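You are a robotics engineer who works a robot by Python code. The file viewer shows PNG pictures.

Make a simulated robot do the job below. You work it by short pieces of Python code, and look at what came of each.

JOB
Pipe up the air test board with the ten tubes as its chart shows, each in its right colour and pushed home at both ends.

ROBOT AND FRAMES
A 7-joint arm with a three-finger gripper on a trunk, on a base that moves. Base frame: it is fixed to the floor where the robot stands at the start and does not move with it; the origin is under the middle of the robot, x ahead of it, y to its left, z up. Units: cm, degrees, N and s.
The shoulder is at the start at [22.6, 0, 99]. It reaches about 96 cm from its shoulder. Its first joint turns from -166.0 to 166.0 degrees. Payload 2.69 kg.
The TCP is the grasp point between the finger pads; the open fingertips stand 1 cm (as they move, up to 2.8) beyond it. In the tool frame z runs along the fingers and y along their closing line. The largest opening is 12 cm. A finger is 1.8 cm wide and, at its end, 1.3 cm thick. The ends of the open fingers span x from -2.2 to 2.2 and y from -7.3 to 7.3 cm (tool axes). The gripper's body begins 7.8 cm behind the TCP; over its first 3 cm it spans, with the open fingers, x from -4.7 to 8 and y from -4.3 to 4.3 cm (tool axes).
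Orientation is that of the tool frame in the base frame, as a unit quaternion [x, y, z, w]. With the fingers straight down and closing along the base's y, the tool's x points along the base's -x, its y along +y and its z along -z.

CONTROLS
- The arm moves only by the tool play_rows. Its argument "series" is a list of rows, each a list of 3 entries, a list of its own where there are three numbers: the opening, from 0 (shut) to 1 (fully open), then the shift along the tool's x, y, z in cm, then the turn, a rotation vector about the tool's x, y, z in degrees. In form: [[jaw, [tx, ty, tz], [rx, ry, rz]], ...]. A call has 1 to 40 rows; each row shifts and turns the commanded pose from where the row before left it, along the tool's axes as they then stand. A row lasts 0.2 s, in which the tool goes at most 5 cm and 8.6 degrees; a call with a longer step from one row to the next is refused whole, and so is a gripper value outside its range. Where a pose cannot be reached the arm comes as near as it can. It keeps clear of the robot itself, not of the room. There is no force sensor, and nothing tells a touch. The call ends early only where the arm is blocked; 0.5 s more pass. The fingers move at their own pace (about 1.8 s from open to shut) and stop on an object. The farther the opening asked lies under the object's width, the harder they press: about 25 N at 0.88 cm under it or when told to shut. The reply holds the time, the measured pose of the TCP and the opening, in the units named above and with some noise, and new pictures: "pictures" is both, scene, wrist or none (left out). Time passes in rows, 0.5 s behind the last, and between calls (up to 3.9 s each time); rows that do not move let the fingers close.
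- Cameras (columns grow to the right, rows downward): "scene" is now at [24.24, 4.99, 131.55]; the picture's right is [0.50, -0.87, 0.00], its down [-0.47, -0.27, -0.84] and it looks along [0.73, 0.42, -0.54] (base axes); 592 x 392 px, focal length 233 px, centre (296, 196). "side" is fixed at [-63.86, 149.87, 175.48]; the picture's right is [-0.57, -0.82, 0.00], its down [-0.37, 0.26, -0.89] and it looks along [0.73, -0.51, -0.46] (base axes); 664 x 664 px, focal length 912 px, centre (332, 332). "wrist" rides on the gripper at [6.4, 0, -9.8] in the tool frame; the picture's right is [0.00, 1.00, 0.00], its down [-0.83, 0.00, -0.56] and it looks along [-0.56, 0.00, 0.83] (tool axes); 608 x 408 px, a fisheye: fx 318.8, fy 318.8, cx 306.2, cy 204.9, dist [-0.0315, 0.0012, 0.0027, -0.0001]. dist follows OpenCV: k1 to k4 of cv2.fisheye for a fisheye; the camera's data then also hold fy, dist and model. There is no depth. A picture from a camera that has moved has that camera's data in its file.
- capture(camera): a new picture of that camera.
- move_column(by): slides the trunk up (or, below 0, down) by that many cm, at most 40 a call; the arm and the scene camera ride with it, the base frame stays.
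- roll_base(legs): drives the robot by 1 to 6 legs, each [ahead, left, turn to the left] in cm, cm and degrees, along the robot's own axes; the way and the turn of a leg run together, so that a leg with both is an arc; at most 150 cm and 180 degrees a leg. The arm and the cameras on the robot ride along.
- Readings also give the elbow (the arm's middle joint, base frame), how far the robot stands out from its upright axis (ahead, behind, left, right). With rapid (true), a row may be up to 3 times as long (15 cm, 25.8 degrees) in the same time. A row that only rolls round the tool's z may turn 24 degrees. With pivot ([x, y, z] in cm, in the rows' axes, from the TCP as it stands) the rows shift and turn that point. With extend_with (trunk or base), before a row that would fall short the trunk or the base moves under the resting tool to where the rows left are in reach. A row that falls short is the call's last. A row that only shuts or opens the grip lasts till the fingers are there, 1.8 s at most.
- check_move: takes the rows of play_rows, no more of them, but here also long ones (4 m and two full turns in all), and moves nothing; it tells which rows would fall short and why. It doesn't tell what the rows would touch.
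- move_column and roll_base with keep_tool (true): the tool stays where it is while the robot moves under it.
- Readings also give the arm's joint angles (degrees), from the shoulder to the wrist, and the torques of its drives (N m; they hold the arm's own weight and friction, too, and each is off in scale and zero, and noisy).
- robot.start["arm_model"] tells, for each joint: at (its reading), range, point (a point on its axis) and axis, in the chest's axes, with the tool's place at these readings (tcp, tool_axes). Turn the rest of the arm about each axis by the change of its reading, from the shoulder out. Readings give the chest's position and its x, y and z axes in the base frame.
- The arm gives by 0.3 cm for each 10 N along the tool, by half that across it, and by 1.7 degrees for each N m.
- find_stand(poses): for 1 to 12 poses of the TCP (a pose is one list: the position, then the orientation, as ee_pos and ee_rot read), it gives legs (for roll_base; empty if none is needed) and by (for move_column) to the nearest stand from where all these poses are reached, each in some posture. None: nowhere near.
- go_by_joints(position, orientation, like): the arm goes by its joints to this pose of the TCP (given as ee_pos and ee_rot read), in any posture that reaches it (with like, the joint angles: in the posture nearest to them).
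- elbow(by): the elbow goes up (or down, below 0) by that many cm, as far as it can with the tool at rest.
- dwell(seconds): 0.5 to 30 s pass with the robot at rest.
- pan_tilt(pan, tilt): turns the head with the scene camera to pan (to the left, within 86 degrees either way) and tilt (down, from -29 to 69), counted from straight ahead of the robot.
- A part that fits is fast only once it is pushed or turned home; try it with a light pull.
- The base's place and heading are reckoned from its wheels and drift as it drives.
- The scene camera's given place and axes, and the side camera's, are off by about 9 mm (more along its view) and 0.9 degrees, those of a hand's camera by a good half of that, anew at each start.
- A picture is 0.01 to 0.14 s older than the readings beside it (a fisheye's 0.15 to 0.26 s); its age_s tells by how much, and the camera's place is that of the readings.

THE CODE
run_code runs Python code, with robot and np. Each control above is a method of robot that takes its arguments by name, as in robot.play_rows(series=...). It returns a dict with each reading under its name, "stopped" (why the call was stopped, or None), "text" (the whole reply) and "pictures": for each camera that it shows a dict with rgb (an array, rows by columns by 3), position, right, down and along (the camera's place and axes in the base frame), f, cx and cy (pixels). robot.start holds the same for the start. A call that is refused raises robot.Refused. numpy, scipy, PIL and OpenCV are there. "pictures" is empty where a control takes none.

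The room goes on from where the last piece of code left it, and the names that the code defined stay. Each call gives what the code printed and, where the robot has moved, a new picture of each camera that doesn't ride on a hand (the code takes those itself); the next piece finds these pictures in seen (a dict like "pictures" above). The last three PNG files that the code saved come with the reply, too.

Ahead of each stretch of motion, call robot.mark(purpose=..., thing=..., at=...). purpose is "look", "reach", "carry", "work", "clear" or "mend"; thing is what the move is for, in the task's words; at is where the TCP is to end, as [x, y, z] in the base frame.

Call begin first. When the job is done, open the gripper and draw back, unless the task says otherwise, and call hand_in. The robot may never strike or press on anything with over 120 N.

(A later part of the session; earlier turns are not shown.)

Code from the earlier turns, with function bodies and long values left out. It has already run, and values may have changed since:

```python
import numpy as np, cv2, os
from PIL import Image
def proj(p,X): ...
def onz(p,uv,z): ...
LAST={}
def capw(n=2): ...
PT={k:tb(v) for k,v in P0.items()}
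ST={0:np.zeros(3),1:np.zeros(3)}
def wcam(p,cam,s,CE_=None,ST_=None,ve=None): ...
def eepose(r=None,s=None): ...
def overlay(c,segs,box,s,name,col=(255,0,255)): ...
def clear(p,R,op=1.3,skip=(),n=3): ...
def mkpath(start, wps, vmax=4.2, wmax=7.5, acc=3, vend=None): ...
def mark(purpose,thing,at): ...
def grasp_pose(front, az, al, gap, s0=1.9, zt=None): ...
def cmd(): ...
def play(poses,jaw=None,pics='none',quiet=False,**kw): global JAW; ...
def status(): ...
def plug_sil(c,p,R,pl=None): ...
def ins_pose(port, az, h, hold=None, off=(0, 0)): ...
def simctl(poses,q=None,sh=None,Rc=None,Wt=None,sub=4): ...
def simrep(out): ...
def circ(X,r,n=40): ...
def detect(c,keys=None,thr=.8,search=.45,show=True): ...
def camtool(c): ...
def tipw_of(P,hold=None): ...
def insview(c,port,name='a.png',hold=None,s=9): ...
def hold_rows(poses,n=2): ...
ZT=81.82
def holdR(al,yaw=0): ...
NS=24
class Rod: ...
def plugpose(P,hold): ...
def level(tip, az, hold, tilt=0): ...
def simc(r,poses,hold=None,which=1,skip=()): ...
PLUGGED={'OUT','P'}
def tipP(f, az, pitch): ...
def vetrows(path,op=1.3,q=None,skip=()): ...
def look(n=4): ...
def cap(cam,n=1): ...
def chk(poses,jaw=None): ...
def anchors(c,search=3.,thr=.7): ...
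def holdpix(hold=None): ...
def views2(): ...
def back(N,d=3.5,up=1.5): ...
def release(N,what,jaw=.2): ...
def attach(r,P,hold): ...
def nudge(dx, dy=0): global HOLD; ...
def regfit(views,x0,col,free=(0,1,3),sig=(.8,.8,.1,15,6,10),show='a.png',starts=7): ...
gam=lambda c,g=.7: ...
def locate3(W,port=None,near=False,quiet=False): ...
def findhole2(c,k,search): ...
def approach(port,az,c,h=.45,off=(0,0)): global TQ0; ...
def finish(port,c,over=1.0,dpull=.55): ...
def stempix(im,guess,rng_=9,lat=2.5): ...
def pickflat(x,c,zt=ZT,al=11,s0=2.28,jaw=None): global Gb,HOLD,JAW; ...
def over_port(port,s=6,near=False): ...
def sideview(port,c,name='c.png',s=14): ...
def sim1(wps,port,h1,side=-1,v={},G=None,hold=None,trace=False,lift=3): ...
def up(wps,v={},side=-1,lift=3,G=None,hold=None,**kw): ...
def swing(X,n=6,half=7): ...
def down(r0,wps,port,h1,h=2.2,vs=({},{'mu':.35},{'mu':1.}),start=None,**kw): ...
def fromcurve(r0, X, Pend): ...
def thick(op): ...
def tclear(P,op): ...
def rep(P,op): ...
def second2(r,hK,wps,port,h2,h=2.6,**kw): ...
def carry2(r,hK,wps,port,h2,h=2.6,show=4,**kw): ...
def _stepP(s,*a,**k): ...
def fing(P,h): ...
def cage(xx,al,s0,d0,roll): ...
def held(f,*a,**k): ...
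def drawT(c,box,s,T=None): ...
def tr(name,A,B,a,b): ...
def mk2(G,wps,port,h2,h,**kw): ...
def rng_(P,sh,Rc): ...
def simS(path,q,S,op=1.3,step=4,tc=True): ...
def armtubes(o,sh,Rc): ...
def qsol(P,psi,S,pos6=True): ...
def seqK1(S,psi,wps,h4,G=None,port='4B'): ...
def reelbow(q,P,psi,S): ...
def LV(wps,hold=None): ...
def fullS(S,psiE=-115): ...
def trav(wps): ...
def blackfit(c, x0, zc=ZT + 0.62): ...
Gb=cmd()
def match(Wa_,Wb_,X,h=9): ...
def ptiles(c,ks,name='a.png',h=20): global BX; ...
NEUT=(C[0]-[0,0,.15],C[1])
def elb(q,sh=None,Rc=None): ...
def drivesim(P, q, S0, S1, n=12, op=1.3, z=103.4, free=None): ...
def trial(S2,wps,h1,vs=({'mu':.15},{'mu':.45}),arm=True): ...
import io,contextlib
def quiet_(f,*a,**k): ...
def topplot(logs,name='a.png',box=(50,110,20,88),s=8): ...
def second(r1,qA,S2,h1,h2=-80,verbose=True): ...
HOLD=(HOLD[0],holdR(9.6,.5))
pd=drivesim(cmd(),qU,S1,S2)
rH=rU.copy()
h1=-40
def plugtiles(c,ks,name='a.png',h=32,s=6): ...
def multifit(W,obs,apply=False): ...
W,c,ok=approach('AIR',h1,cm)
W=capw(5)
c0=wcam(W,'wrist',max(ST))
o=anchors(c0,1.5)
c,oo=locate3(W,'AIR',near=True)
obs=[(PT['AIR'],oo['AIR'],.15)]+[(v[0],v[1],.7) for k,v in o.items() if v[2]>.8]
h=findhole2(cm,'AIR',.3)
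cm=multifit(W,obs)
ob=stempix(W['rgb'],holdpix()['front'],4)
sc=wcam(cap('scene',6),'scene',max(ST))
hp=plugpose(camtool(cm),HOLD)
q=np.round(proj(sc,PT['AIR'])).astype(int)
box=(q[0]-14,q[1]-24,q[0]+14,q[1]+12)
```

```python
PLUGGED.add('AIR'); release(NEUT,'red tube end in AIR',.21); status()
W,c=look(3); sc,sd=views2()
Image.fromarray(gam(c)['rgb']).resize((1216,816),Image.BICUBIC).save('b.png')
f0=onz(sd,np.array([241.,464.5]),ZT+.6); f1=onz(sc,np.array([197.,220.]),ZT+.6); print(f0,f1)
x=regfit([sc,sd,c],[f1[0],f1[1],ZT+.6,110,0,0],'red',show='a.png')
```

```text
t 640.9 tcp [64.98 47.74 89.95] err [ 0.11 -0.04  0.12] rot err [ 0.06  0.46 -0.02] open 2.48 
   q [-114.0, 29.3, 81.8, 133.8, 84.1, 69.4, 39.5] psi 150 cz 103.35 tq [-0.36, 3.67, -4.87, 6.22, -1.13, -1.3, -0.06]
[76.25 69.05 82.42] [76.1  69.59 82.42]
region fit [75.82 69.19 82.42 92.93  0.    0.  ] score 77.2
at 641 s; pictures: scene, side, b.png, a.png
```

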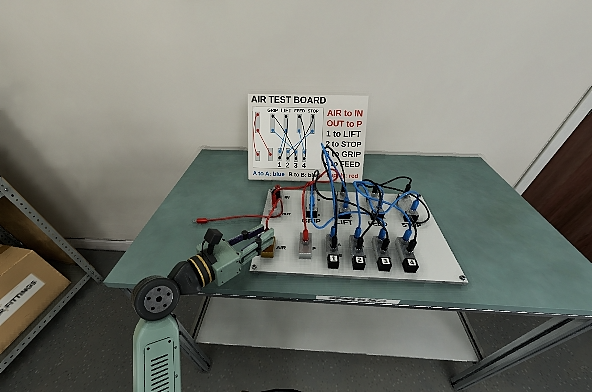

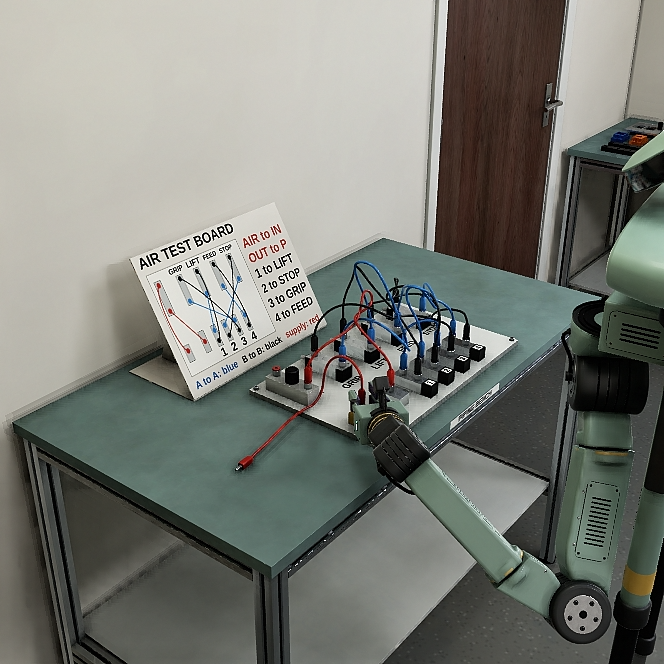

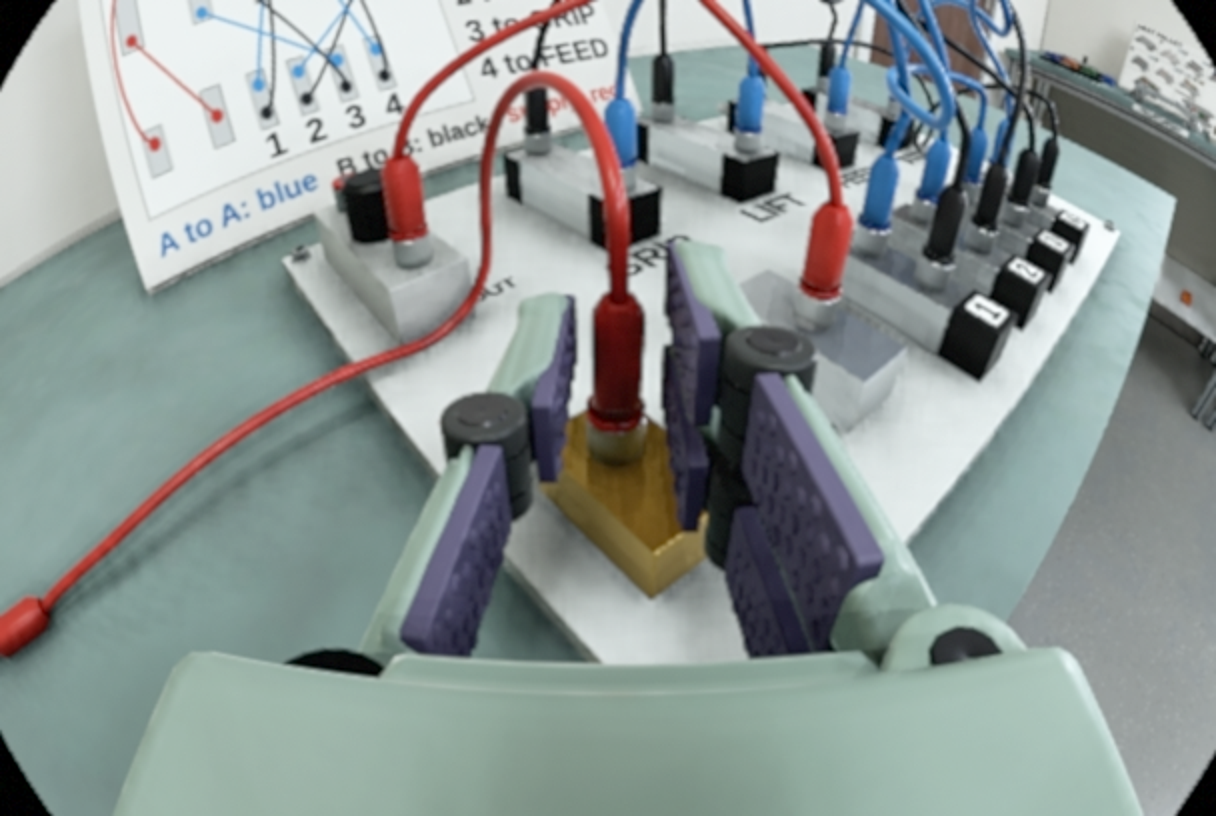

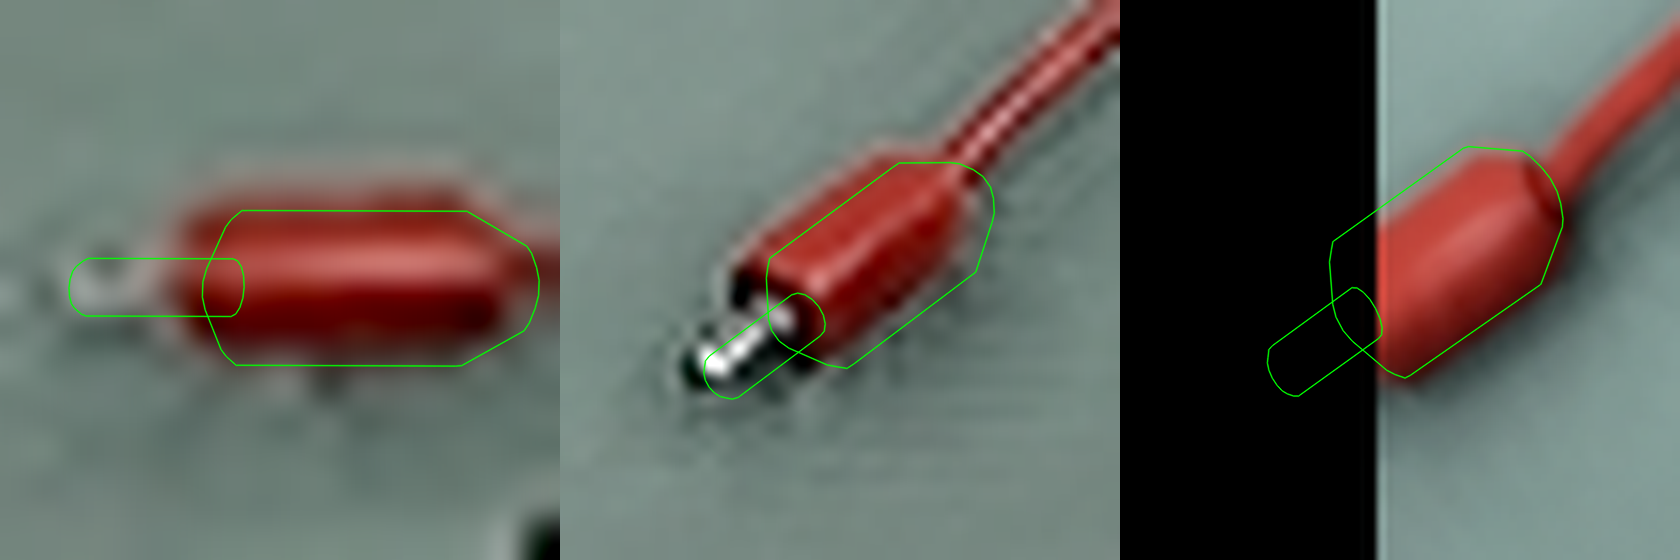

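```python
x2=np.array([76.0,69.3,ZT+.6,93.5,0,0]); N=cmd()
G=grasp_pose(x2[:3],x2[3],9.5,.03,2.35,ZT-.1); pre=(G[0]-G[1][:,2]*7,G[1])
for mid in [[tipP([66,56,95],-52,40)],[tipP([65,55,94],-45,35),tipP([71,62,93],-68,75)],[tipP([66,55,94],-40,35),tipP([72,62,93],-60,80)]]:
    p=mkpath(N,[back(N,3.5,.6)]+mid+[pre],wmax=7.8); o=vetrows(p+mkpath(pre,[G]),2.6); print('   ',[clear(*P,op=2.6)[0] for P in p[:5:2]],elb(o[-1][0]))
    L=(G[0]-G[1][:,2]*2+[0,0,2],G[1])
    for wps in [[([80,66,93],-84,55),([86,54,94],-84,15)]]:
        pb=mkpath(G,[L]+LV(wps,HOLD)+[ins_pose('IN',-84,2.4),ins_pose('IN',-84,-1.5)],wmax=7.8); ob=simctl(pb,o[-1][0]); simrep(ob); print('      ',elb(ob[-1][0]))
```

```text
end q [-63.  92.  85.  88.  97.  99.  70.] psi 93 min margin 10.1 max step 10 arm (9.7, 'table') err 0.02
  rows 22 hand ((-0.07, 'pair', 'table'), 21) psi [150, 144, 132, 123, 116, 109, 101, 95, 92, 93, 93]
    [(0.43, 'single', 'AIRplug'), (4.03, 'pair', 'blk'), (7.38, 'pair', 'AIRplug')] (array([ 41.,  70., 105.]), array([ 76.,  63., 108.]))
  end q [-41.  69.  53.  44.  50.  99.  85.] psi 131 min margin 5.7 max step 6 arm (4.7, 'table') err 0.01
       (array([51., 61., 92.]), array([85., 72., 94.]))
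  end q [-63.  92.  85.  88.  97.  99.  70.] psi 92 min margin 9.6 max step 10 arm (9.7, 'table') err 0.02
  rows 22 hand ((-0.07, 'pair', 'table'), 21) psi [150, 143, 131, 123, 115, 108, 100, 95, 92, 92, 92]
    [(0.43, 'single', 'AIRplug'), (4.07, 'pair', 'blk'), (7.45, 'pair', 'AIRplug')] (array([ 41.,  70., 105.]), array([ 76.,  63., 108.]))
  end q [-41.  69.  53.  44.  50.  99.  85.] psi 131 min margin 5.8 max step 6 arm (4.7, 'table') err 0.01
       (array([51., 61., 92.]), array([85., 72., 94.]))
  end q [-63.  93.  85.  88.  97.  98.  70.] psi 92 min margin 9.9 max step 10 arm (9.7, 'table') err 0.02
  rows 23 hand ((-0.07, 'pair', 'table'), 22) psi [150, 144, 131, 122, 114, 106, 99, 94, 92, 92, 92, 92]
    [(0.42, 'single', 'AIRplug'), (3.91, 'pair', 'blk'), (6.9, 'pair', 'AIRplug')] (array([ 41.,  70., 105.]), array([ 76.,  63., 108.]))
  end q [-41.  69.  54.  44.  49.  98.  85.] psi 130 min margin 6.0 max step 6 arm (4.8, 'table') err 0.01
       (array([51., 61., 92.]), array([85., 72., 94.]))
at 641 s; pictures: none, as the robot has not moved
```

```python
p=mkpath(N,[back(N,3.5,.6),tipP([66,56,94],-50,42),pre],wmax=7.8); vetrows(p,2.6); t_=chk(hold_rows(p),.22); print(t_)
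if 'every row' in t_:
    mark('reach','loose end of the red tube (for IN)',G[0]); play(hold_rows(p),.22)
    W,c=look(3); x=regfit([c],x2,'red',show='a.png'); Image.fromarray(gam(c)['rgb']).resize((1216,816),Image.BICUBIC).save('b.png'); print(camtool(c)[0]-cmd()[0])
```

```text
end q [-62.  97.  80.  86.  93. 104.  70.] psi 92 min margin 10.6 max step 10 arm (9.7, 'table') err 0.02
  rows 17 hand ((0.43, 'single', 'AIRplug'), 0) psi [150, 144, 132, 123, 115, 108, 101, 95, 92]
every row is in reach
t 644.8 tcp [76.17 65.28 92.06] err [ 0.    0.04 -0.06] rot err [ 0.03 -0.08 -0.45] open 2.63 
   q [-62.3, 101.9, 85.1, 86.1, 87.4, 99.0, 69.4] psi 85 cz 103.31 tq [-1.37, 17.93, -10.66, -0.41, 0.28, 0.04, -0.12]
region fit [75.84 69.42 82.42 94.74  0.    0.  ] score 60.1
[-0.07 -0.03 -0.01]
at 645 s; pictures: scene, side, a.png, b.png
```

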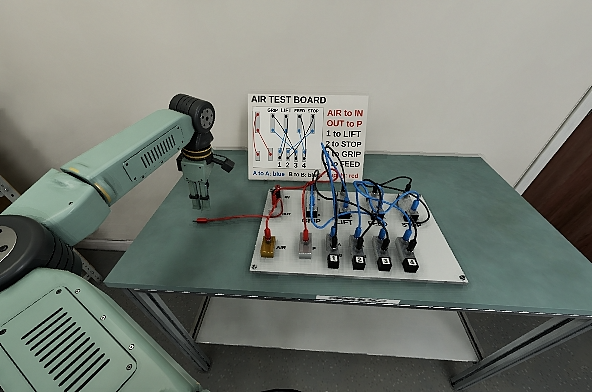

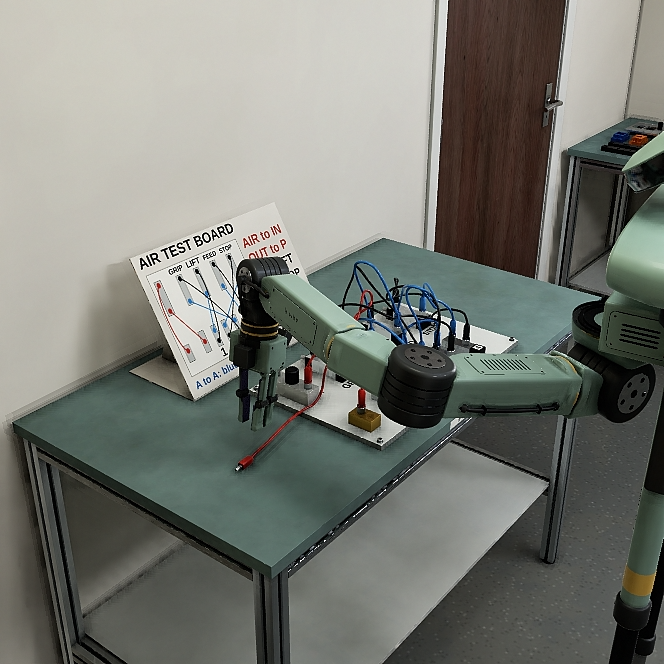

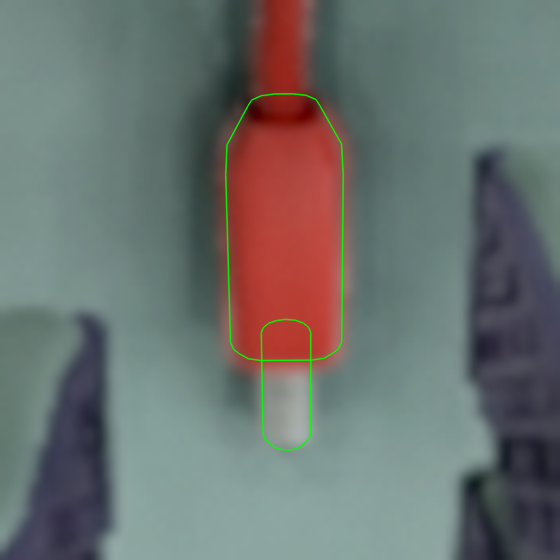

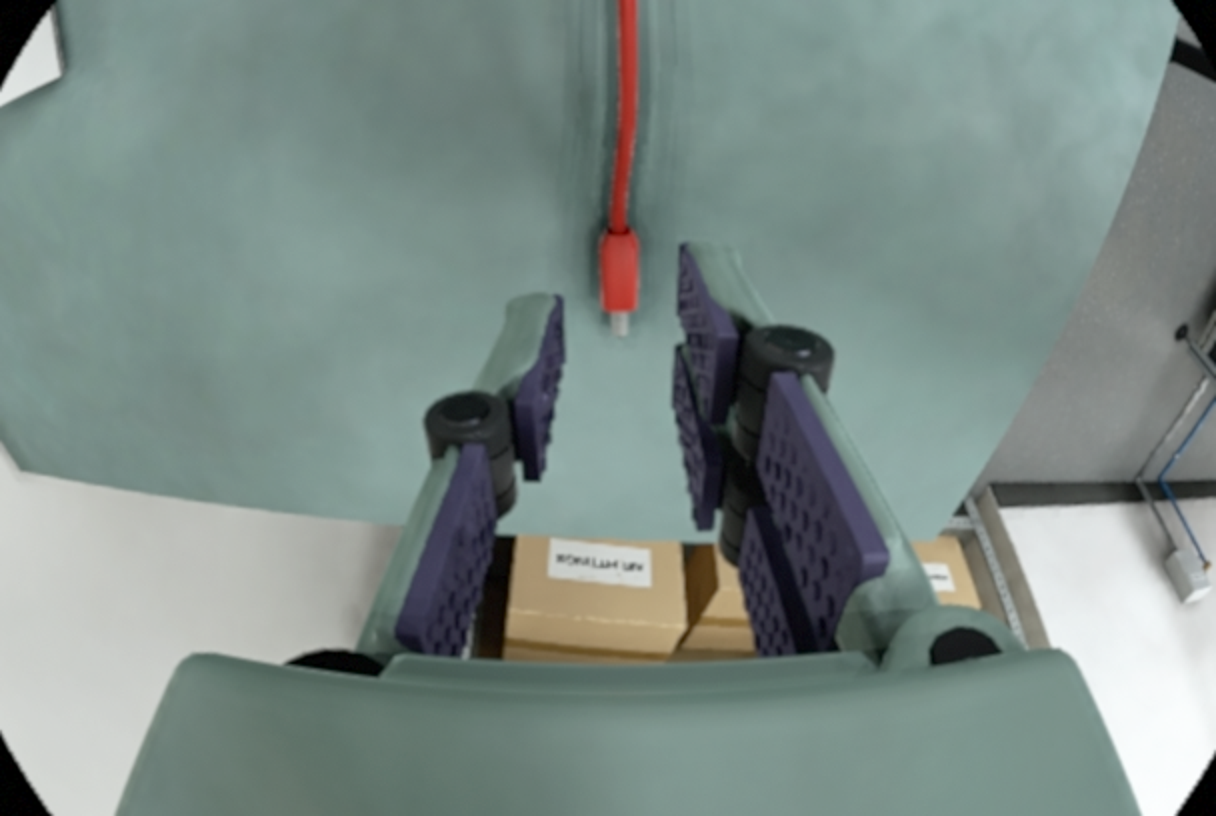

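```python
xa,cb=pickflat(x,c,zt=ZT-.1,al=9.5,s0=2.4); print(HOLD[0], LAST['opening']); Image.fromarray(gam(cb)['rgb']).resize((1216,816),Image.BICUBIC).save('b.png')
```

```text
grasp [76.08 66.51 85.21] [(-0.07, 'pair', 'table'), (10.44, 'cam', 'OUTplug'), (10.95, 'cam', 'reg')]
t 646.9 tcp [76.08 66.63 85.07] err [-0.    0.13 -0.14] rot err [ 0.16 -0.08 -0.15] open 2.63 
   q [-63.2, 97.0, 90.1, 87.1, 91.9, 93.7, 68.5] psi 85 cz 103.3 tq [-0.66, 18.42, -10.85, -0.4, 0.34, 0.09, -0.22]
in hand: front [-2.44  0.04  3.21] lean 9.5 yaw -0.1 s0 2.39
moved [0.12 0.08]
shift [-0.11 -0.02  0.  ]
t 648.0 tcp [76.03 66.53 85.21] err [ 0.07  0.04 -0.  ] rot err [ 0.16 -0.08 -0.15] open 1.31 
   q [-63.4, 97.0, 90.1, 87.5, 91.9, 93.7, 68.3] psi 85 cz 103.3 tq [-0.68, 18.7, -10.91, -0.42, 0.35, 0.07, -0.2]
hold [-2.5  -0.17  3.26  9.68  0.28] +- [0.05 0.02 0.07 0.6  1.01] res [ 0.02 -0.26 -0.02  0.3   0.24  0.09 -0.06]
[-2.5  -0.17  3.26] 1.31
at 648 s; pictures: scene, side, a.png, b.png
```

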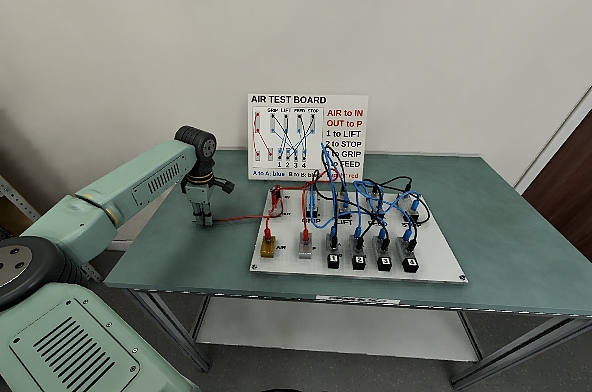

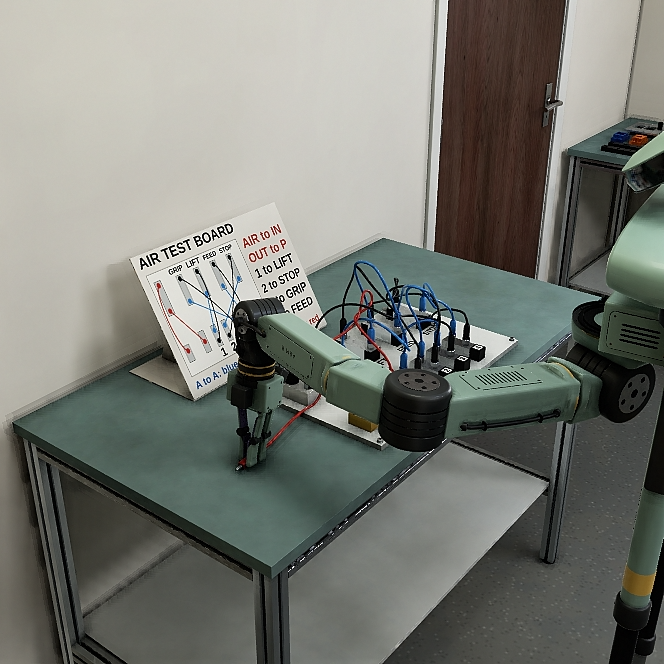

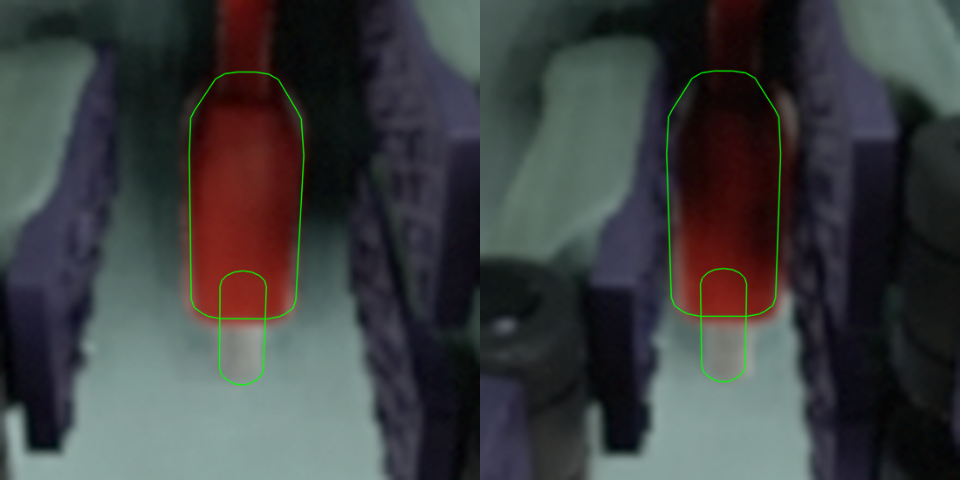

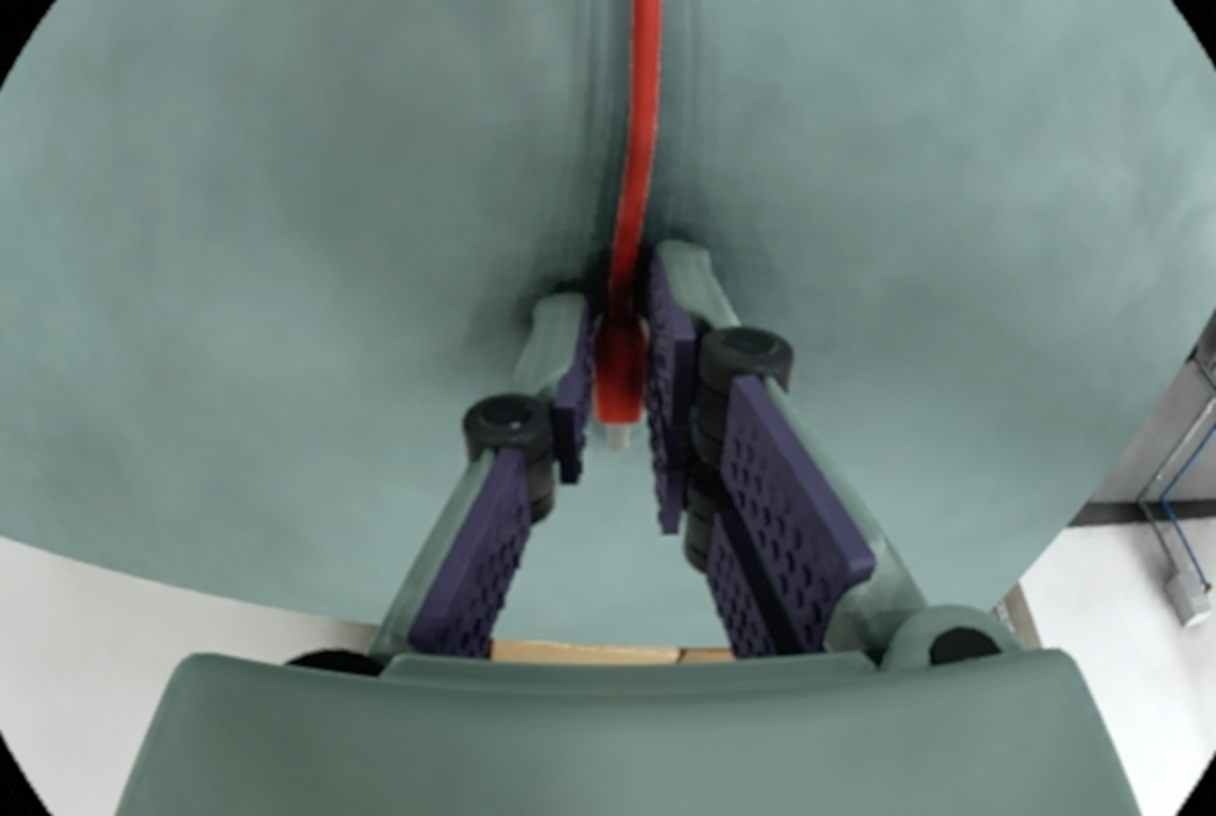

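```python
HOLD_air=(np.array([-2.43,-.09,3.19]),holdR(9.6,.5)); HOLD=HOLD_air
st=level([76,56.5,135],-3,HOLD,15)
rr,pp=down(rH,[([69,67,121],8,15),([64,70,109],10,15),([64,59,99],-12,5)],'AIR',-38,h=2.4,vs=({'mu':.6},),start=pd[-1],wmax=7.8,vmax=3.6)
print(np.round(rr.pts()[:NS+1:2]).astype(int).tolist())
HOLD=(np.array([-2.46,-.09,3.21]),holdR(9.6,.5))
ra,hK=held(attach,rr,Gb,HOLD); sc,sd=views2()
Image.fromarray(np.hstack([cv2.resize(drawT(sc,(170,150,330,270),5,{'r':ra}),(800,600)),cv2.resize(drawT(sd,(210,330,410,480),4,{'r':ra}),(800,600))])).save('a.png')
C2={}
for i,wps in enumerate([[([79,66,95],-84,55),([86,55,96],-84,15)],[([78,68,100],-84,55),([87,57,100],-84,10)]]):
    C2[i]=held(carry2,ra,hK,wps,'IN',-84,h=2.4)
topplot([C2[i][0].log[::2]+[C2[i][0].pts()] for i in C2],'b.png')
```

```text
{'mu': 0.6} free end front [75.2 68.5 82.4] az 89 el 0 (9.52, 'cam', 'OUTplug') (131, -10) apex [79. 45. 86.] leg [75. 58. 83.]
[[67, 46, 90], [68, 46, 93], [71, 47, 95], [75, 47, 95], [78, 47, 93], [80, 45, 90], [79, 45, 86], [77, 48, 85], [76, 51, 85], [76, 55, 84], [75, 58, 83], [75, 62, 83], [75, 66, 82]]
   3 d 21 [[69, 46, 93], [74, 45, 95], [78, 45, 93], [80, 44, 88], [78, 48, 86], [77, 53, 89], [77, 58, 91], [77, 63, 92]]
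   7 d 22 [[69, 46, 93], [73, 44, 95], [78, 43, 93], [80, 44, 88], [79, 48, 88], [79, 51, 93], [80, 55, 97], [80, 60, 98]]
   11 d 23 [[69, 45, 93], [73, 43, 95], [78, 42, 92], [79, 43, 87], [80, 48, 89], [81, 48, 95], [83, 50, 99], [85, 54, 101]]
   15 d 21 [[69, 45, 93], [73, 42, 94], [76, 40, 90], [79, 42, 85], [80, 45, 88], [79, 45, 94], [83, 45, 98], [87, 46, 97]]
(117, -98) apex [78. 35. 92.] minz 91.9 E 504 tw -102 [[67, 46, 90], [69, 44, 95], [71, 40, 97], [74, 35, 95], [78, 35, 92], [78, 40, 93], [79, 44, 95], [85, 46, 95], [88, 46, 90]]
  end q [-43.  73.  59.  46.  43.  97.  82.] psi 125 min margin 5.8 max step 6 arm (7.3, 'table') err 0.01
  rows 17 hand ((0.73, 'pair', 'table'), 0) psi [85, 86, 93, 100, 106, 113, 119, 123, 125]
  tubes {'R1': (6.2, 16, 'pair'), 'GA': (12.4, 16, 'pair'), 'GB': (11.4, 16, 'pair'), 'LA': (17.2, 16, 'pair'), 'LB': (18.0, 16, 'pair'), 'FA': (26.9, 16, 'pair'), 'SA': (28.7, 16, 'pair'), 'FB': (31.0, 16, 'pair'), 'SB': (30.4, 16, 'pair')}
   3 d 22 [[69, 46, 93], [73, 45, 95], [78, 45, 93], [80, 45, 88], [78, 49, 86], [77, 54, 89], [77, 59, 91], [77, 64, 93]]
   7 d 25 [[69, 46, 93], [73, 45, 96], [79, 45, 96], [84, 46, 95], [84, 50, 95], [81, 53, 98], [79, 57, 102], [79, 63, 103]]
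   11 d 26 [[69, 46, 93], [73, 44, 96], [78, 42, 98], [83, 41, 97], [85, 45, 98], [84, 49, 102], [84, 54, 105], [84, 59, 105]]
   15 d 23 [[69, 45, 93], [72, 43, 96], [76, 39, 98], [78, 34, 98], [83, 36, 98], [83, 41, 101], [85, 45, 103], [88, 50, 101]]
   19 d 21 [[68, 45, 93], [71, 42, 96], [74, 38, 98], [78, 33, 99], [82, 36, 98], [83, 41, 99], [86, 45, 97], [88, 46, 92]]
(23, 12) apex [80. 33. 98.] minz 94.4 E 298 tw 13 [[67, 46, 90], [69, 44, 94], [72, 40, 97], [76, 36, 99], [80, 33, 98], [82, 37, 98], [84, 42, 99], [87, 46, 96], [88, 46, 90]]
  end q [-45.  92. 107.  46.  -4.  90. 101.] psi 74 min margin 0.3 max step 43 arm (11.3, 'table') err 1.35
  rows 19 hand ((0.74, 'pair', 'table'), 0) psi [85, 86, 92, 99, 106, 64, 65, 72, 73, 74]
  tubes {'R1': (6.2, 18, 'pair'), 'GA': (12.4, 18, 'pair'), 'GB': (11.4, 18, 'pair'), 'LA': (17.2, 18, 'pair'), 'LB': (18.0, 18, 'pair'), 'FA': (26.9, 18, 'pair'), 'SA': (28.7, 18, 'pair'), 'FB': (31.0, 18, 'pair'), 'SB': (30.4, 18, 'pair')}
at 648 s; pictures: a.png, b.png
```

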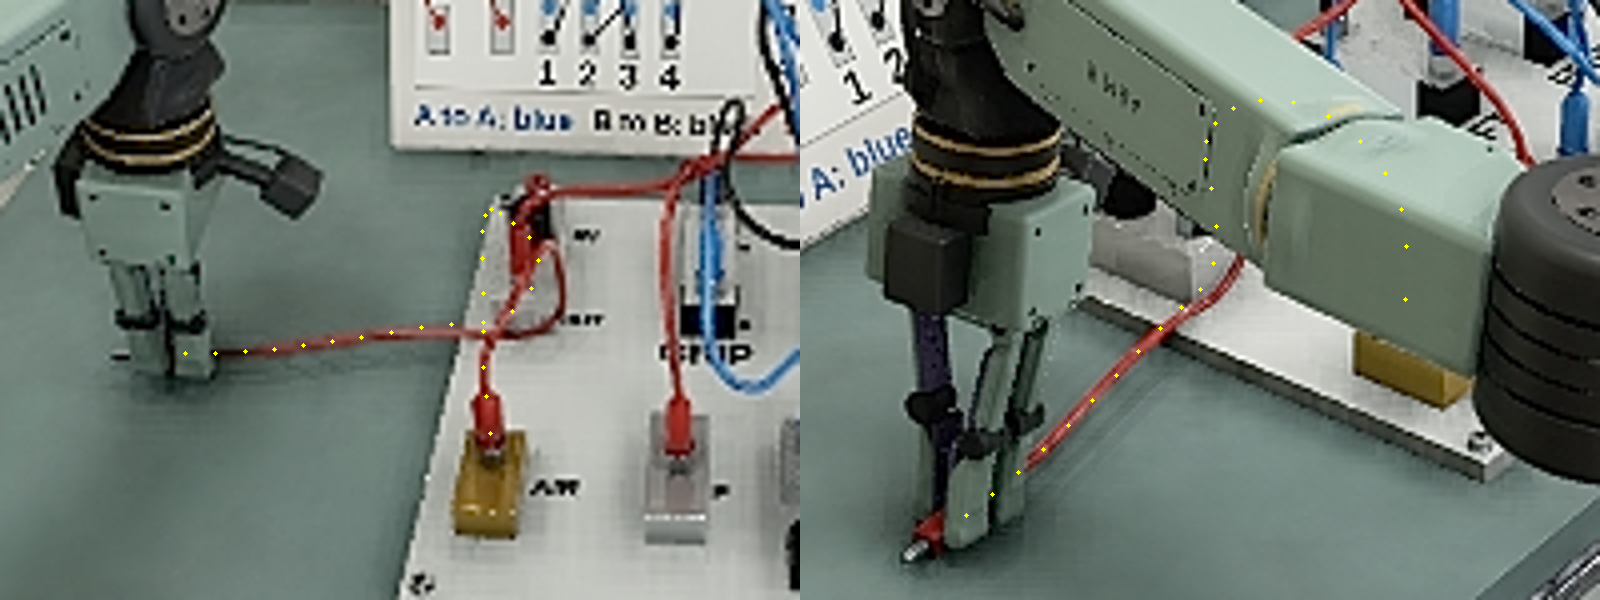

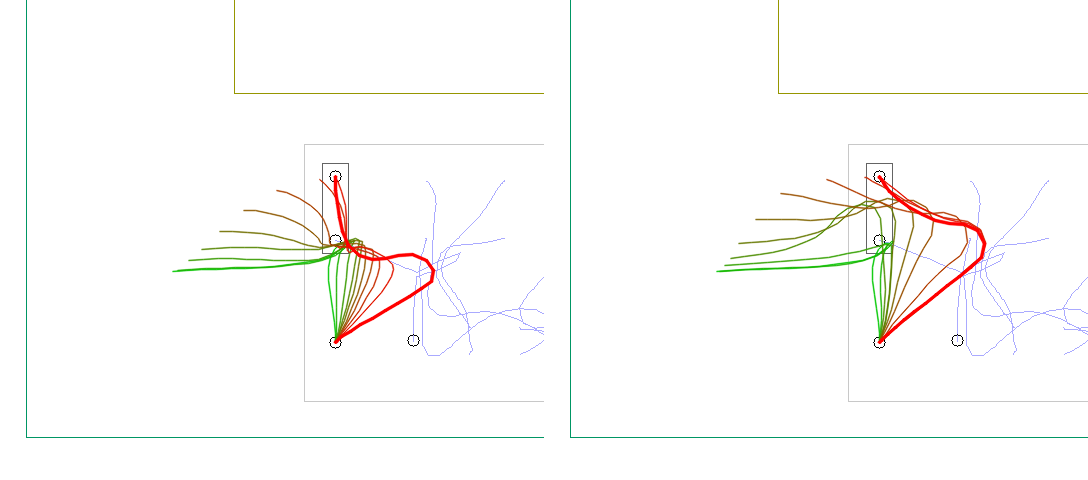

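```python
# second start state: bow pushed a little farther right, as seen
rb=ra.copy(); rb.log=[]; Gs=(Gb[0]+[0,-3.5,0],Gb[1]); held(simc,rb,mkpath(Gb,[Gs],vmax=1)+[Gs]*4,hK,2); print(np.round(rb.pts()[:NS+1:2]).astype(int).tolist())
C2={}
for i,wps in enumerate([[([75,67,103],-76,55),([83,55,104],-72,20)],[([74,68,105],-72,55),([83,56,106],-68,20)],[([76,68,101],-78,55),([85,56,102],-74,18)]]):
    for j,r_ in enumerate([ra,rb]):
        o_=io.StringIO()
        with contextlib.redirect_stdout(o_): C2[i,j]=held(carry2,r_,hK,wps,'IN',-83,h=2.4)
        L_=o_.getvalue().split('\n'); print(i,j,L_[-5][:200]);
        if j: print(L_[-4],L_[-3],L_[-2][:60])
topplot([C2[i][0].log[::2]+[C2[i][0].pts()] for i in C2 if i[1]==1],'b.png')
```

```text
[[67, 46, 90], [69, 46, 93], [72, 45, 94], [76, 44, 93], [78, 43, 91], [80, 42, 88], [80, 42, 84], [78, 45, 83], [77, 48, 83], [77, 52, 83], [77, 56, 83], [76, 59, 83], [76, 63, 82]]
0 0 (23, 11) apex [80. 33. 98.] minz 94.4 E 290 tw 12 [[67, 46, 90], [69, 44, 94], [72, 40, 97], [76, 36, 99], [80, 33, 98], [82, 37, 98], [84, 42, 99], [87, 46, 96], [88, 46, 90]]
0 1 (23, 11) apex [80. 33. 98.] minz 94.4 E 288 tw 12 [[67, 46, 90], [69, 44, 94], [72, 40, 97], [76, 36, 99], [80, 33, 98], [82, 37, 98], [84, 42, 99], [87, 46, 96], [88, 46, 90]]
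  end q [-44.  73.  59.  48.  43.  95.  82.] psi 125 min margin 5.4 max step 6 arm (6.9, 'table') err 0.01   rows 19 hand ((0.73, 'pair', 'table'), 0) psi [85, 85, 91, 98, 105, 112, 117, 122, 125, 125]   tubes {'R1': (6.2, 17, 'pair'), 'GA': (12.4, 18, 'pair'), 
1 0 (23, 10) apex [80. 33. 98.] minz 94.4 E 289 tw 11 [[67, 46, 90], [69, 44, 94], [72, 40, 97], [76, 36, 99], [80, 33, 98], [82, 37, 98], [84, 42, 99], [87, 46, 96], [88, 46, 90]]
1 1 (23, 10) apex [80. 33. 98.] minz 94.4 E 286 tw 11 [[67, 46, 90], [69, 44, 94], [72, 40, 97], [76, 36, 99], [80, 33, 98], [82, 37, 98], [84, 42, 99], [87, 46, 96], [88, 46, 90]]
  end q [-44.  72.  58.  48.  44.  95.  81.] psi 126 min margin 4.9 max step 6 arm (6.9, 'table') err 0.02   rows 20 hand ((0.73, 'pair', 'table'), 0) psi [85, 85, 90, 97, 104, 111, 116, 122, 125, 126]   tubes {'R1': (6.2, 19, 'pair'), 'GA': (12.4, 19, 'pair'), 
2 0 (23, 11) apex [80. 33. 98.] minz 94.4 E 293 tw 12 [[67, 46, 90], [69, 44, 94], [72, 40, 97], [76, 36, 99], [80, 33, 98], [82, 37, 98], [84, 42, 99], [87, 46, 96], [88, 46, 90]]
2 1 (-9, 46) apex [80. 33. 97.] minz 94.1 E 345 tw 48 [[67, 46, 90], [70, 44, 94], [73, 41, 97], [77, 37, 98], [80, 33, 97], [84, 36, 98], [86, 41, 99], [88, 45, 96], [88, 46, 90]]
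  end q [-44.  72.  59.  48.  43.  95.  81.] psi 125 min margin 5.4 max step 7 arm (6.9, 'table') err 0.02   rows 18 hand ((0.77, 'pair', 'table'), 0) psi [85, 86, 92, 99, 107, 113, 119, 123, 125]   tubes {'R1': (6.2, 17, 'pair'), 'GA': (12.4, 17, 'pair'),
at 648 s; pictures: b.png
```

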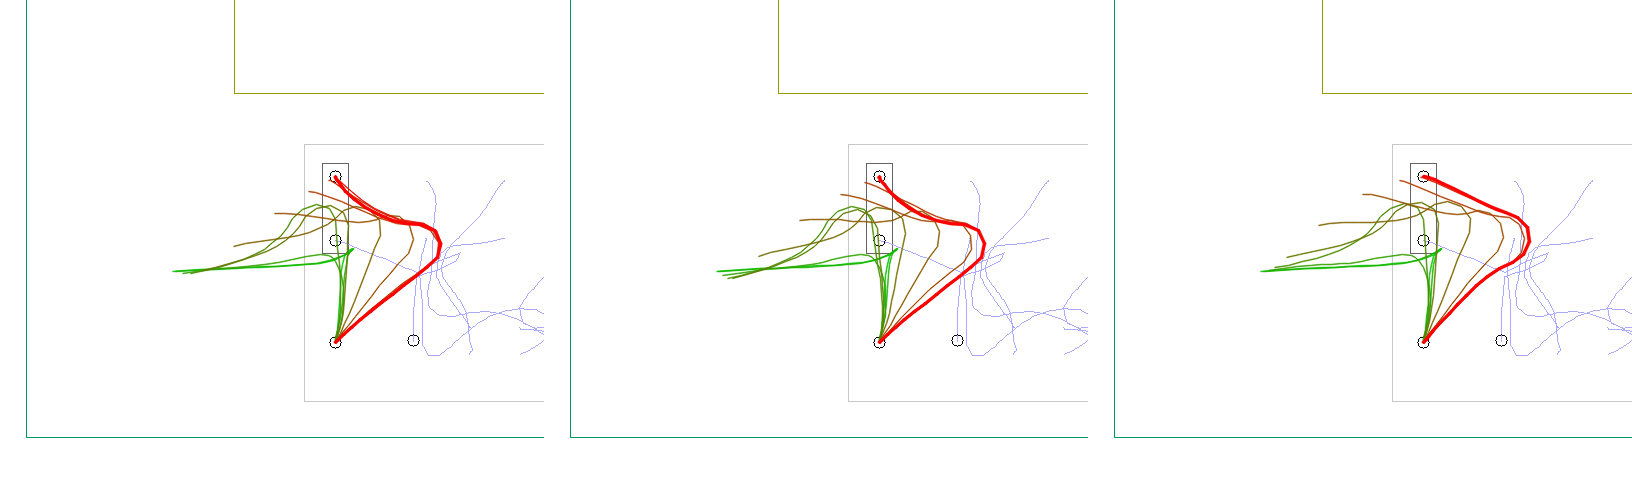

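```python
h2=-83; p=C2[1,1][1]; t_=chk(hold_rows(p)+[ins_pose('IN',h2,-1.5)]); print(t_)
if 'every row' in t_:
    mark('carry','red tube end to IN',ins_pose('IN',h2,2.4)[0]); play(hold_rows(p),0); print(elb(np.array(LAST['joint angles'])))
    W,c=over_port('IN'); Image.fromarray(W['rgb']).resize((1216,816),Image.BICUBIC).save('b.png')
```

```text
every row is in reach
t 652.4 tcp [87.66 49.27 94.39] err [ 0.14  0.41 -0.02] rot err [0.34 0.07 0.  ] open 1.31 
   q [-44.0, 73.5, 61.2, 47.1, 40.9, 94.6, 82.8] psi 123 cz 103.6 tq [-1.46, 23.73, -8.11, 5.39, -1.66, -0.39, -0.22]
(array([50., 63., 95.]), array([85., 72., 98.]))
seen ['IN'] corr [-0.22  0.1  -0.01 -0.05 -0.09  0.01] res 0.02
tip rel IN [0.34 0.53 2.23] axis [ 0.  0. -1.]
stem seen minus model {'front': array([-0.25,  0.25]), 'tip': array([-0.22,  0.26])}
at 652 s; pictures: scene, side, a.png, b.png
```

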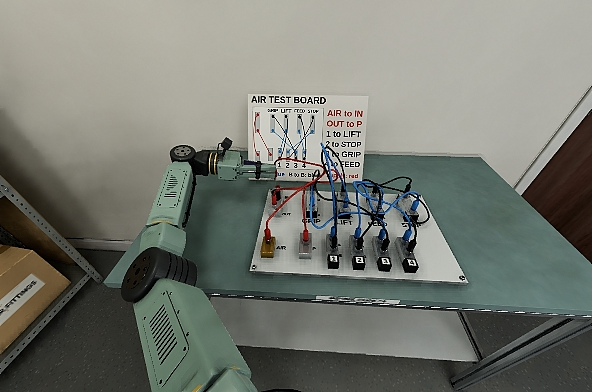

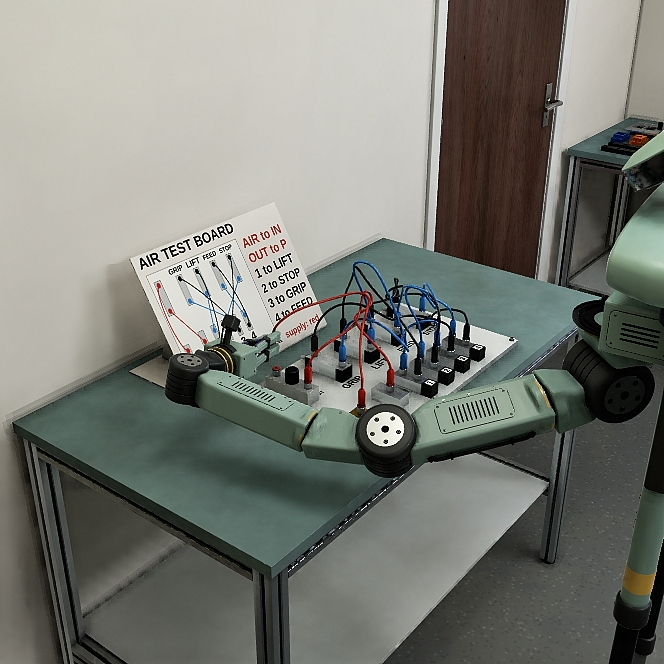

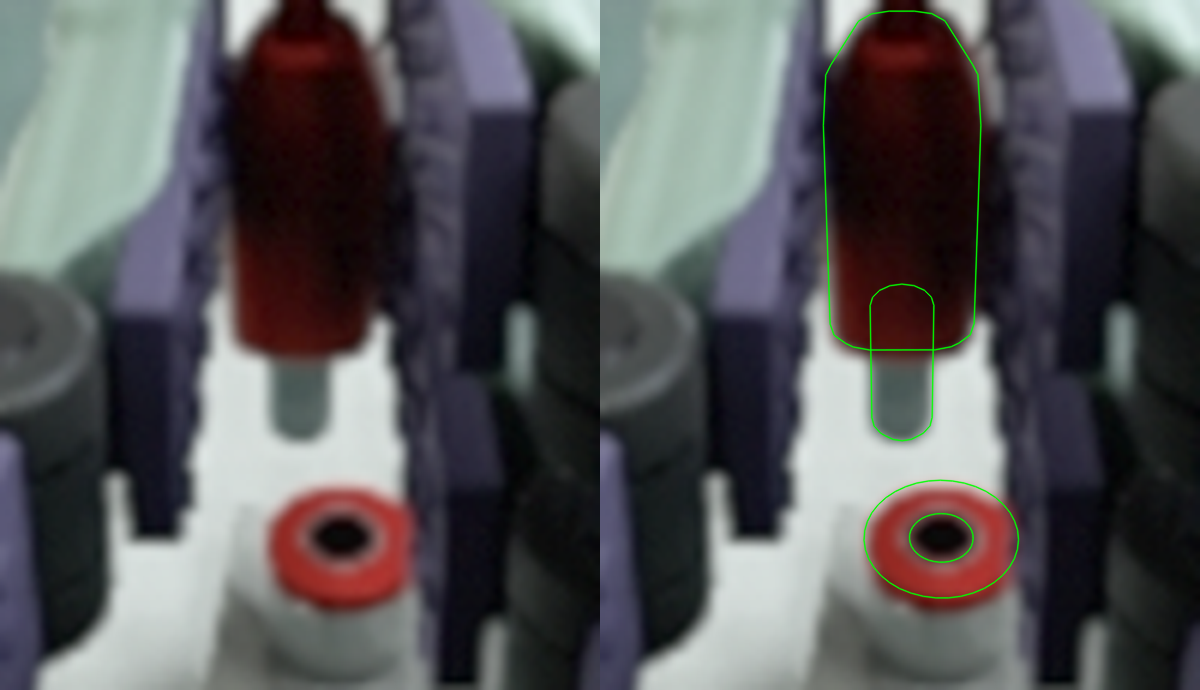

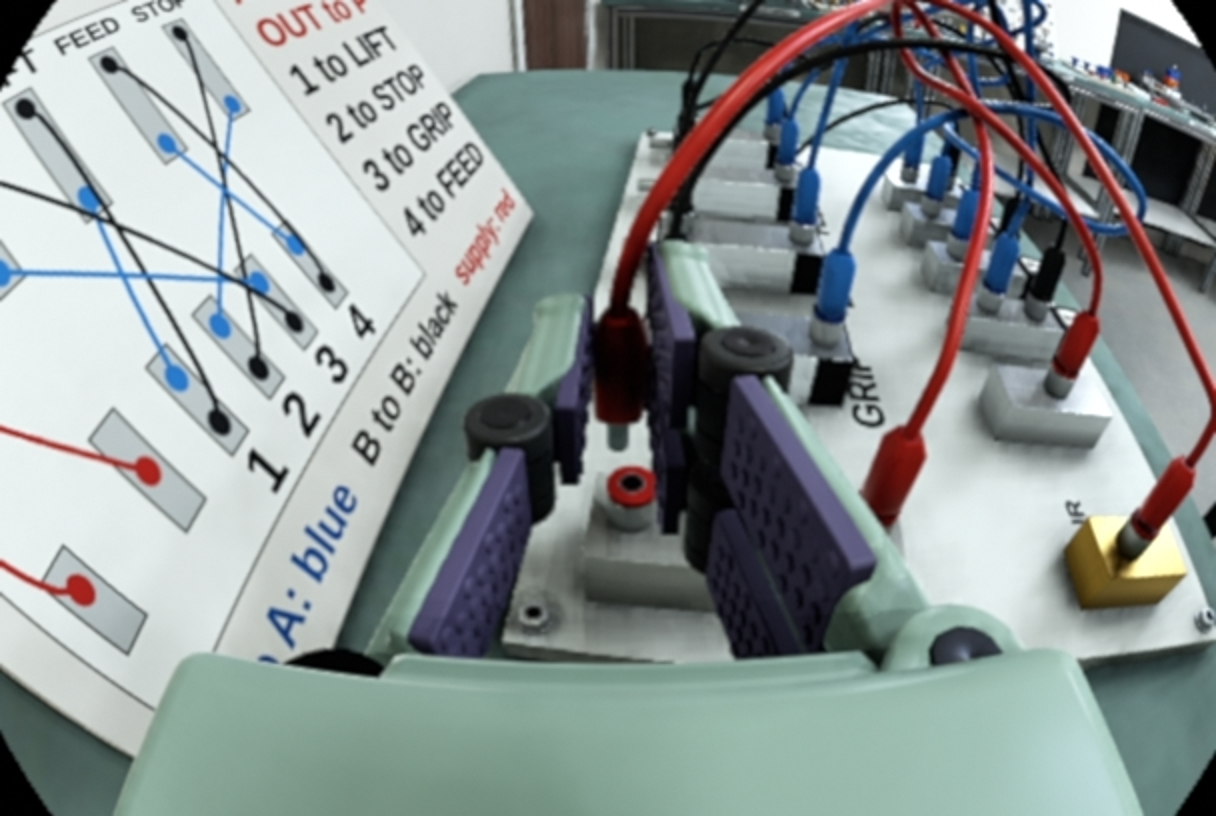

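```python
W=capw(5); c0=wcam(W,'wrist',max(ST)); print('raw tool',camtool(c0)[0],'cmd',cmd()[0]); o=anchors(c0,1.5); print({k:(round(v[2],2),np.round(v[1]-proj(c0,v[0]),1).tolist()) for k,v in o.items()})
od=detect(c0,show=False); print(od)
c,oo=locate3(W,'IN')
obs=[(PT['IN'],oo['IN'],.15)]+[(v[0],v[1],.8) for k,v in o.items() if v[2]>.8]
cm=multifit(W,obs); print('tip rel',tipw_of(camtool(cm))[0]-PT['IN'])
plugtiles(cm,['IN','AIR','OUT','s_fl','P','GA','1A','s_nl'])
sideview('IN',cm)
```

```text
raw tool [87.6  49.27 94.31] cmd [87.52 48.85 94.41]
{'ch0': (0.85, [2.9, 0.8]), 'ch1': (0.9, [4.2, 0.2]), 'ch2': (0.92, [5.5, -0.3]), 'ch3': (0.89, [3.4, 1.3]), 'ch4': (0.88, [4.0, 0.6])}
{'IN': array([315.33, 241.02])}
seen ['IN'] corr [-0.22  0.1  -0.01 -0.05 -0.09  0.01] res 0.02
stand [-1.34 -0.02 -0.9 ] -> [-1.14  0.29 -0.83] ve [-0.01 -0.07 -0.09  0.19 -0.11  0.07] res [[0.0, 0.0], [-0.0, -0.1], [-0.5, -0.1], [-0.8, -0.7], [-0.2, -0.3], [0.3, -0.2]]
tip rel [0.32 0.74 2.46]
at 652 s; pictures: a.png, c.png
```

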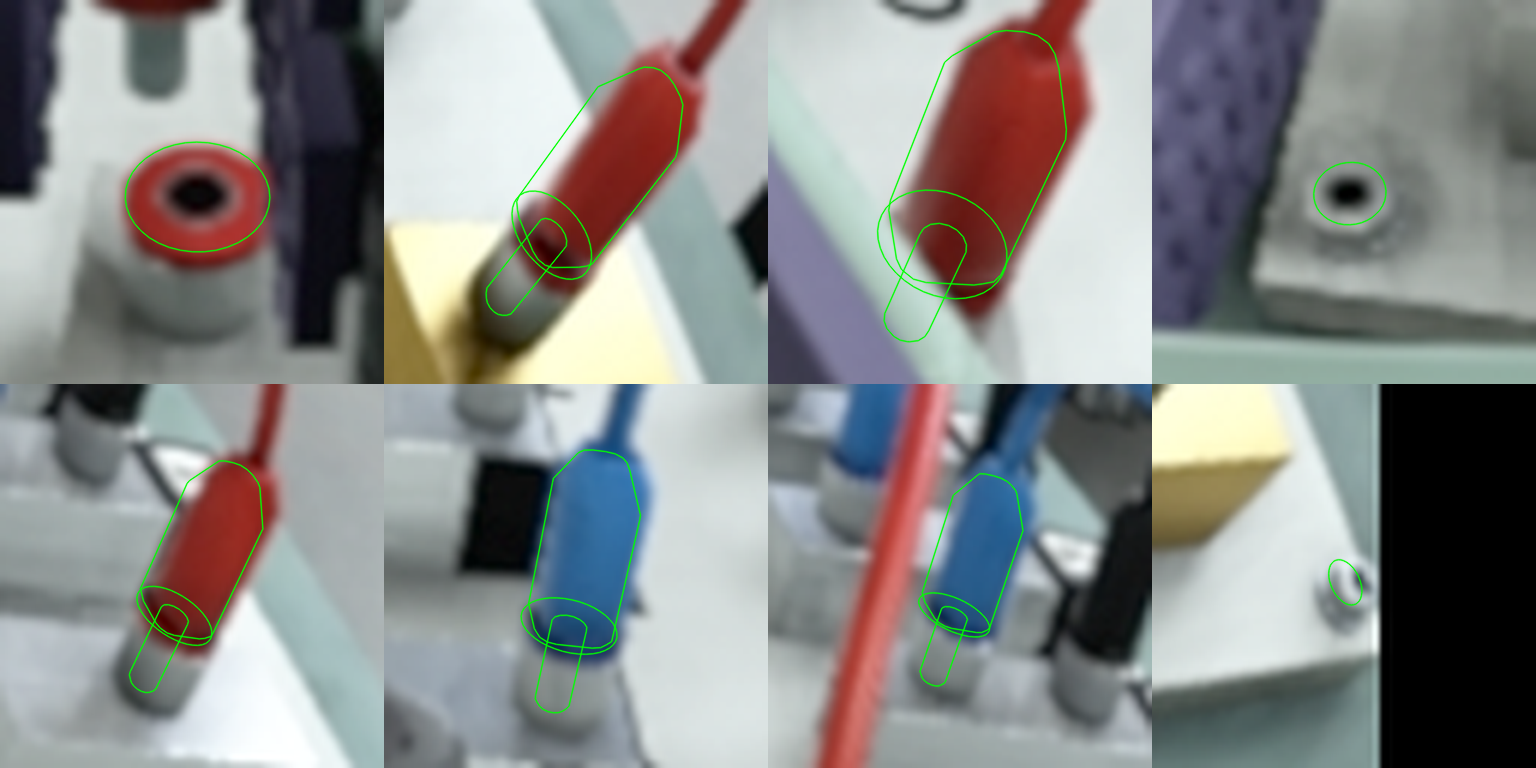

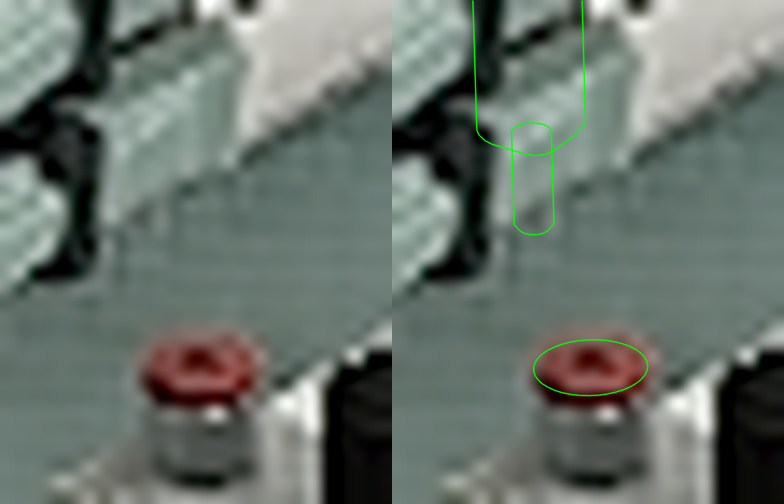

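```python
def scr(c,k,h=5):
    q=np.round(proj(c,PT[k])).astype(int); im=W['rgb'][q[1]-h:q[1]+h+1,q[0]-h:q[0]+h+1].astype(float).mean(2); w=np.maximum(im.min()+.5*(np.median(im)-im.min())-im,0); yy,xx=np.mgrid[-h:h+1,-h:h+1]; return q+[(w*xx).sum()/w.sum(),(w*yy).sum()/w.sum()]
sfl=scr(cm,'s_fl'); print(sfl-proj(cm,PT['s_fl']))
obs2=[(PT['IN'],oo['IN'],.15),(PT['s_fl'],sfl,.5),(PT['s_nl'],proj(cm,PT['s_nl'])+[.5,0],1.2)]
for k,d in {'OUT':(2.3,0),'P':(1.7,-.3),'GA':(1.2,-.3),'1A':(1.5,-.5),'AIR':(1.8,-.8)}.items(): X=PT[k]+[0,0,1]; obs2.append((X,proj(cm,X)+d,.9))
cm2=multifit(W,obs2); print('tip rel',tipw_of(camtool(cm2))[0]-PT['IN'])
plugtiles(cm2,['IN','AIR','OUT','s_fl','P','GA','1A','LA'])
sc=wcam(cap('scene',6),'scene',max(ST)); hp=plugpose(camtool(cm2),HOLD); q=np.round(proj(sc,PT['IN'])).astype(int); box=(q[0]-16,q[1]-28,q[0]+14,q[1]+8)
Image.fromarray(np.hstack([overlay(gam(sc),[],box,16,None),overlay(gam(sc),plug_sil(sc,*hp)+[circ(PT['IN'],.8)],box,16,None,(0,255,0))])).save('b.png')
```

```text
[-0.07  0.04]
stand [-1.34 -0.02 -0.9 ] -> [-1.1   0.12 -0.8 ] ve [-0.01  0.01  0.   -0.   -0.08  0.04] res [[0.1, -0.0], [-0.4, 0.4], [0.7, 0.5], [-1.0, 0.1], [-0.4, -0.1], [-0.4, -0.6], [-0.4, -0.3], [-0.2, 1.1]]
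tip rel [0.33 0.6  2.3 ]
at 652 s; pictures: a.png, b.png
```

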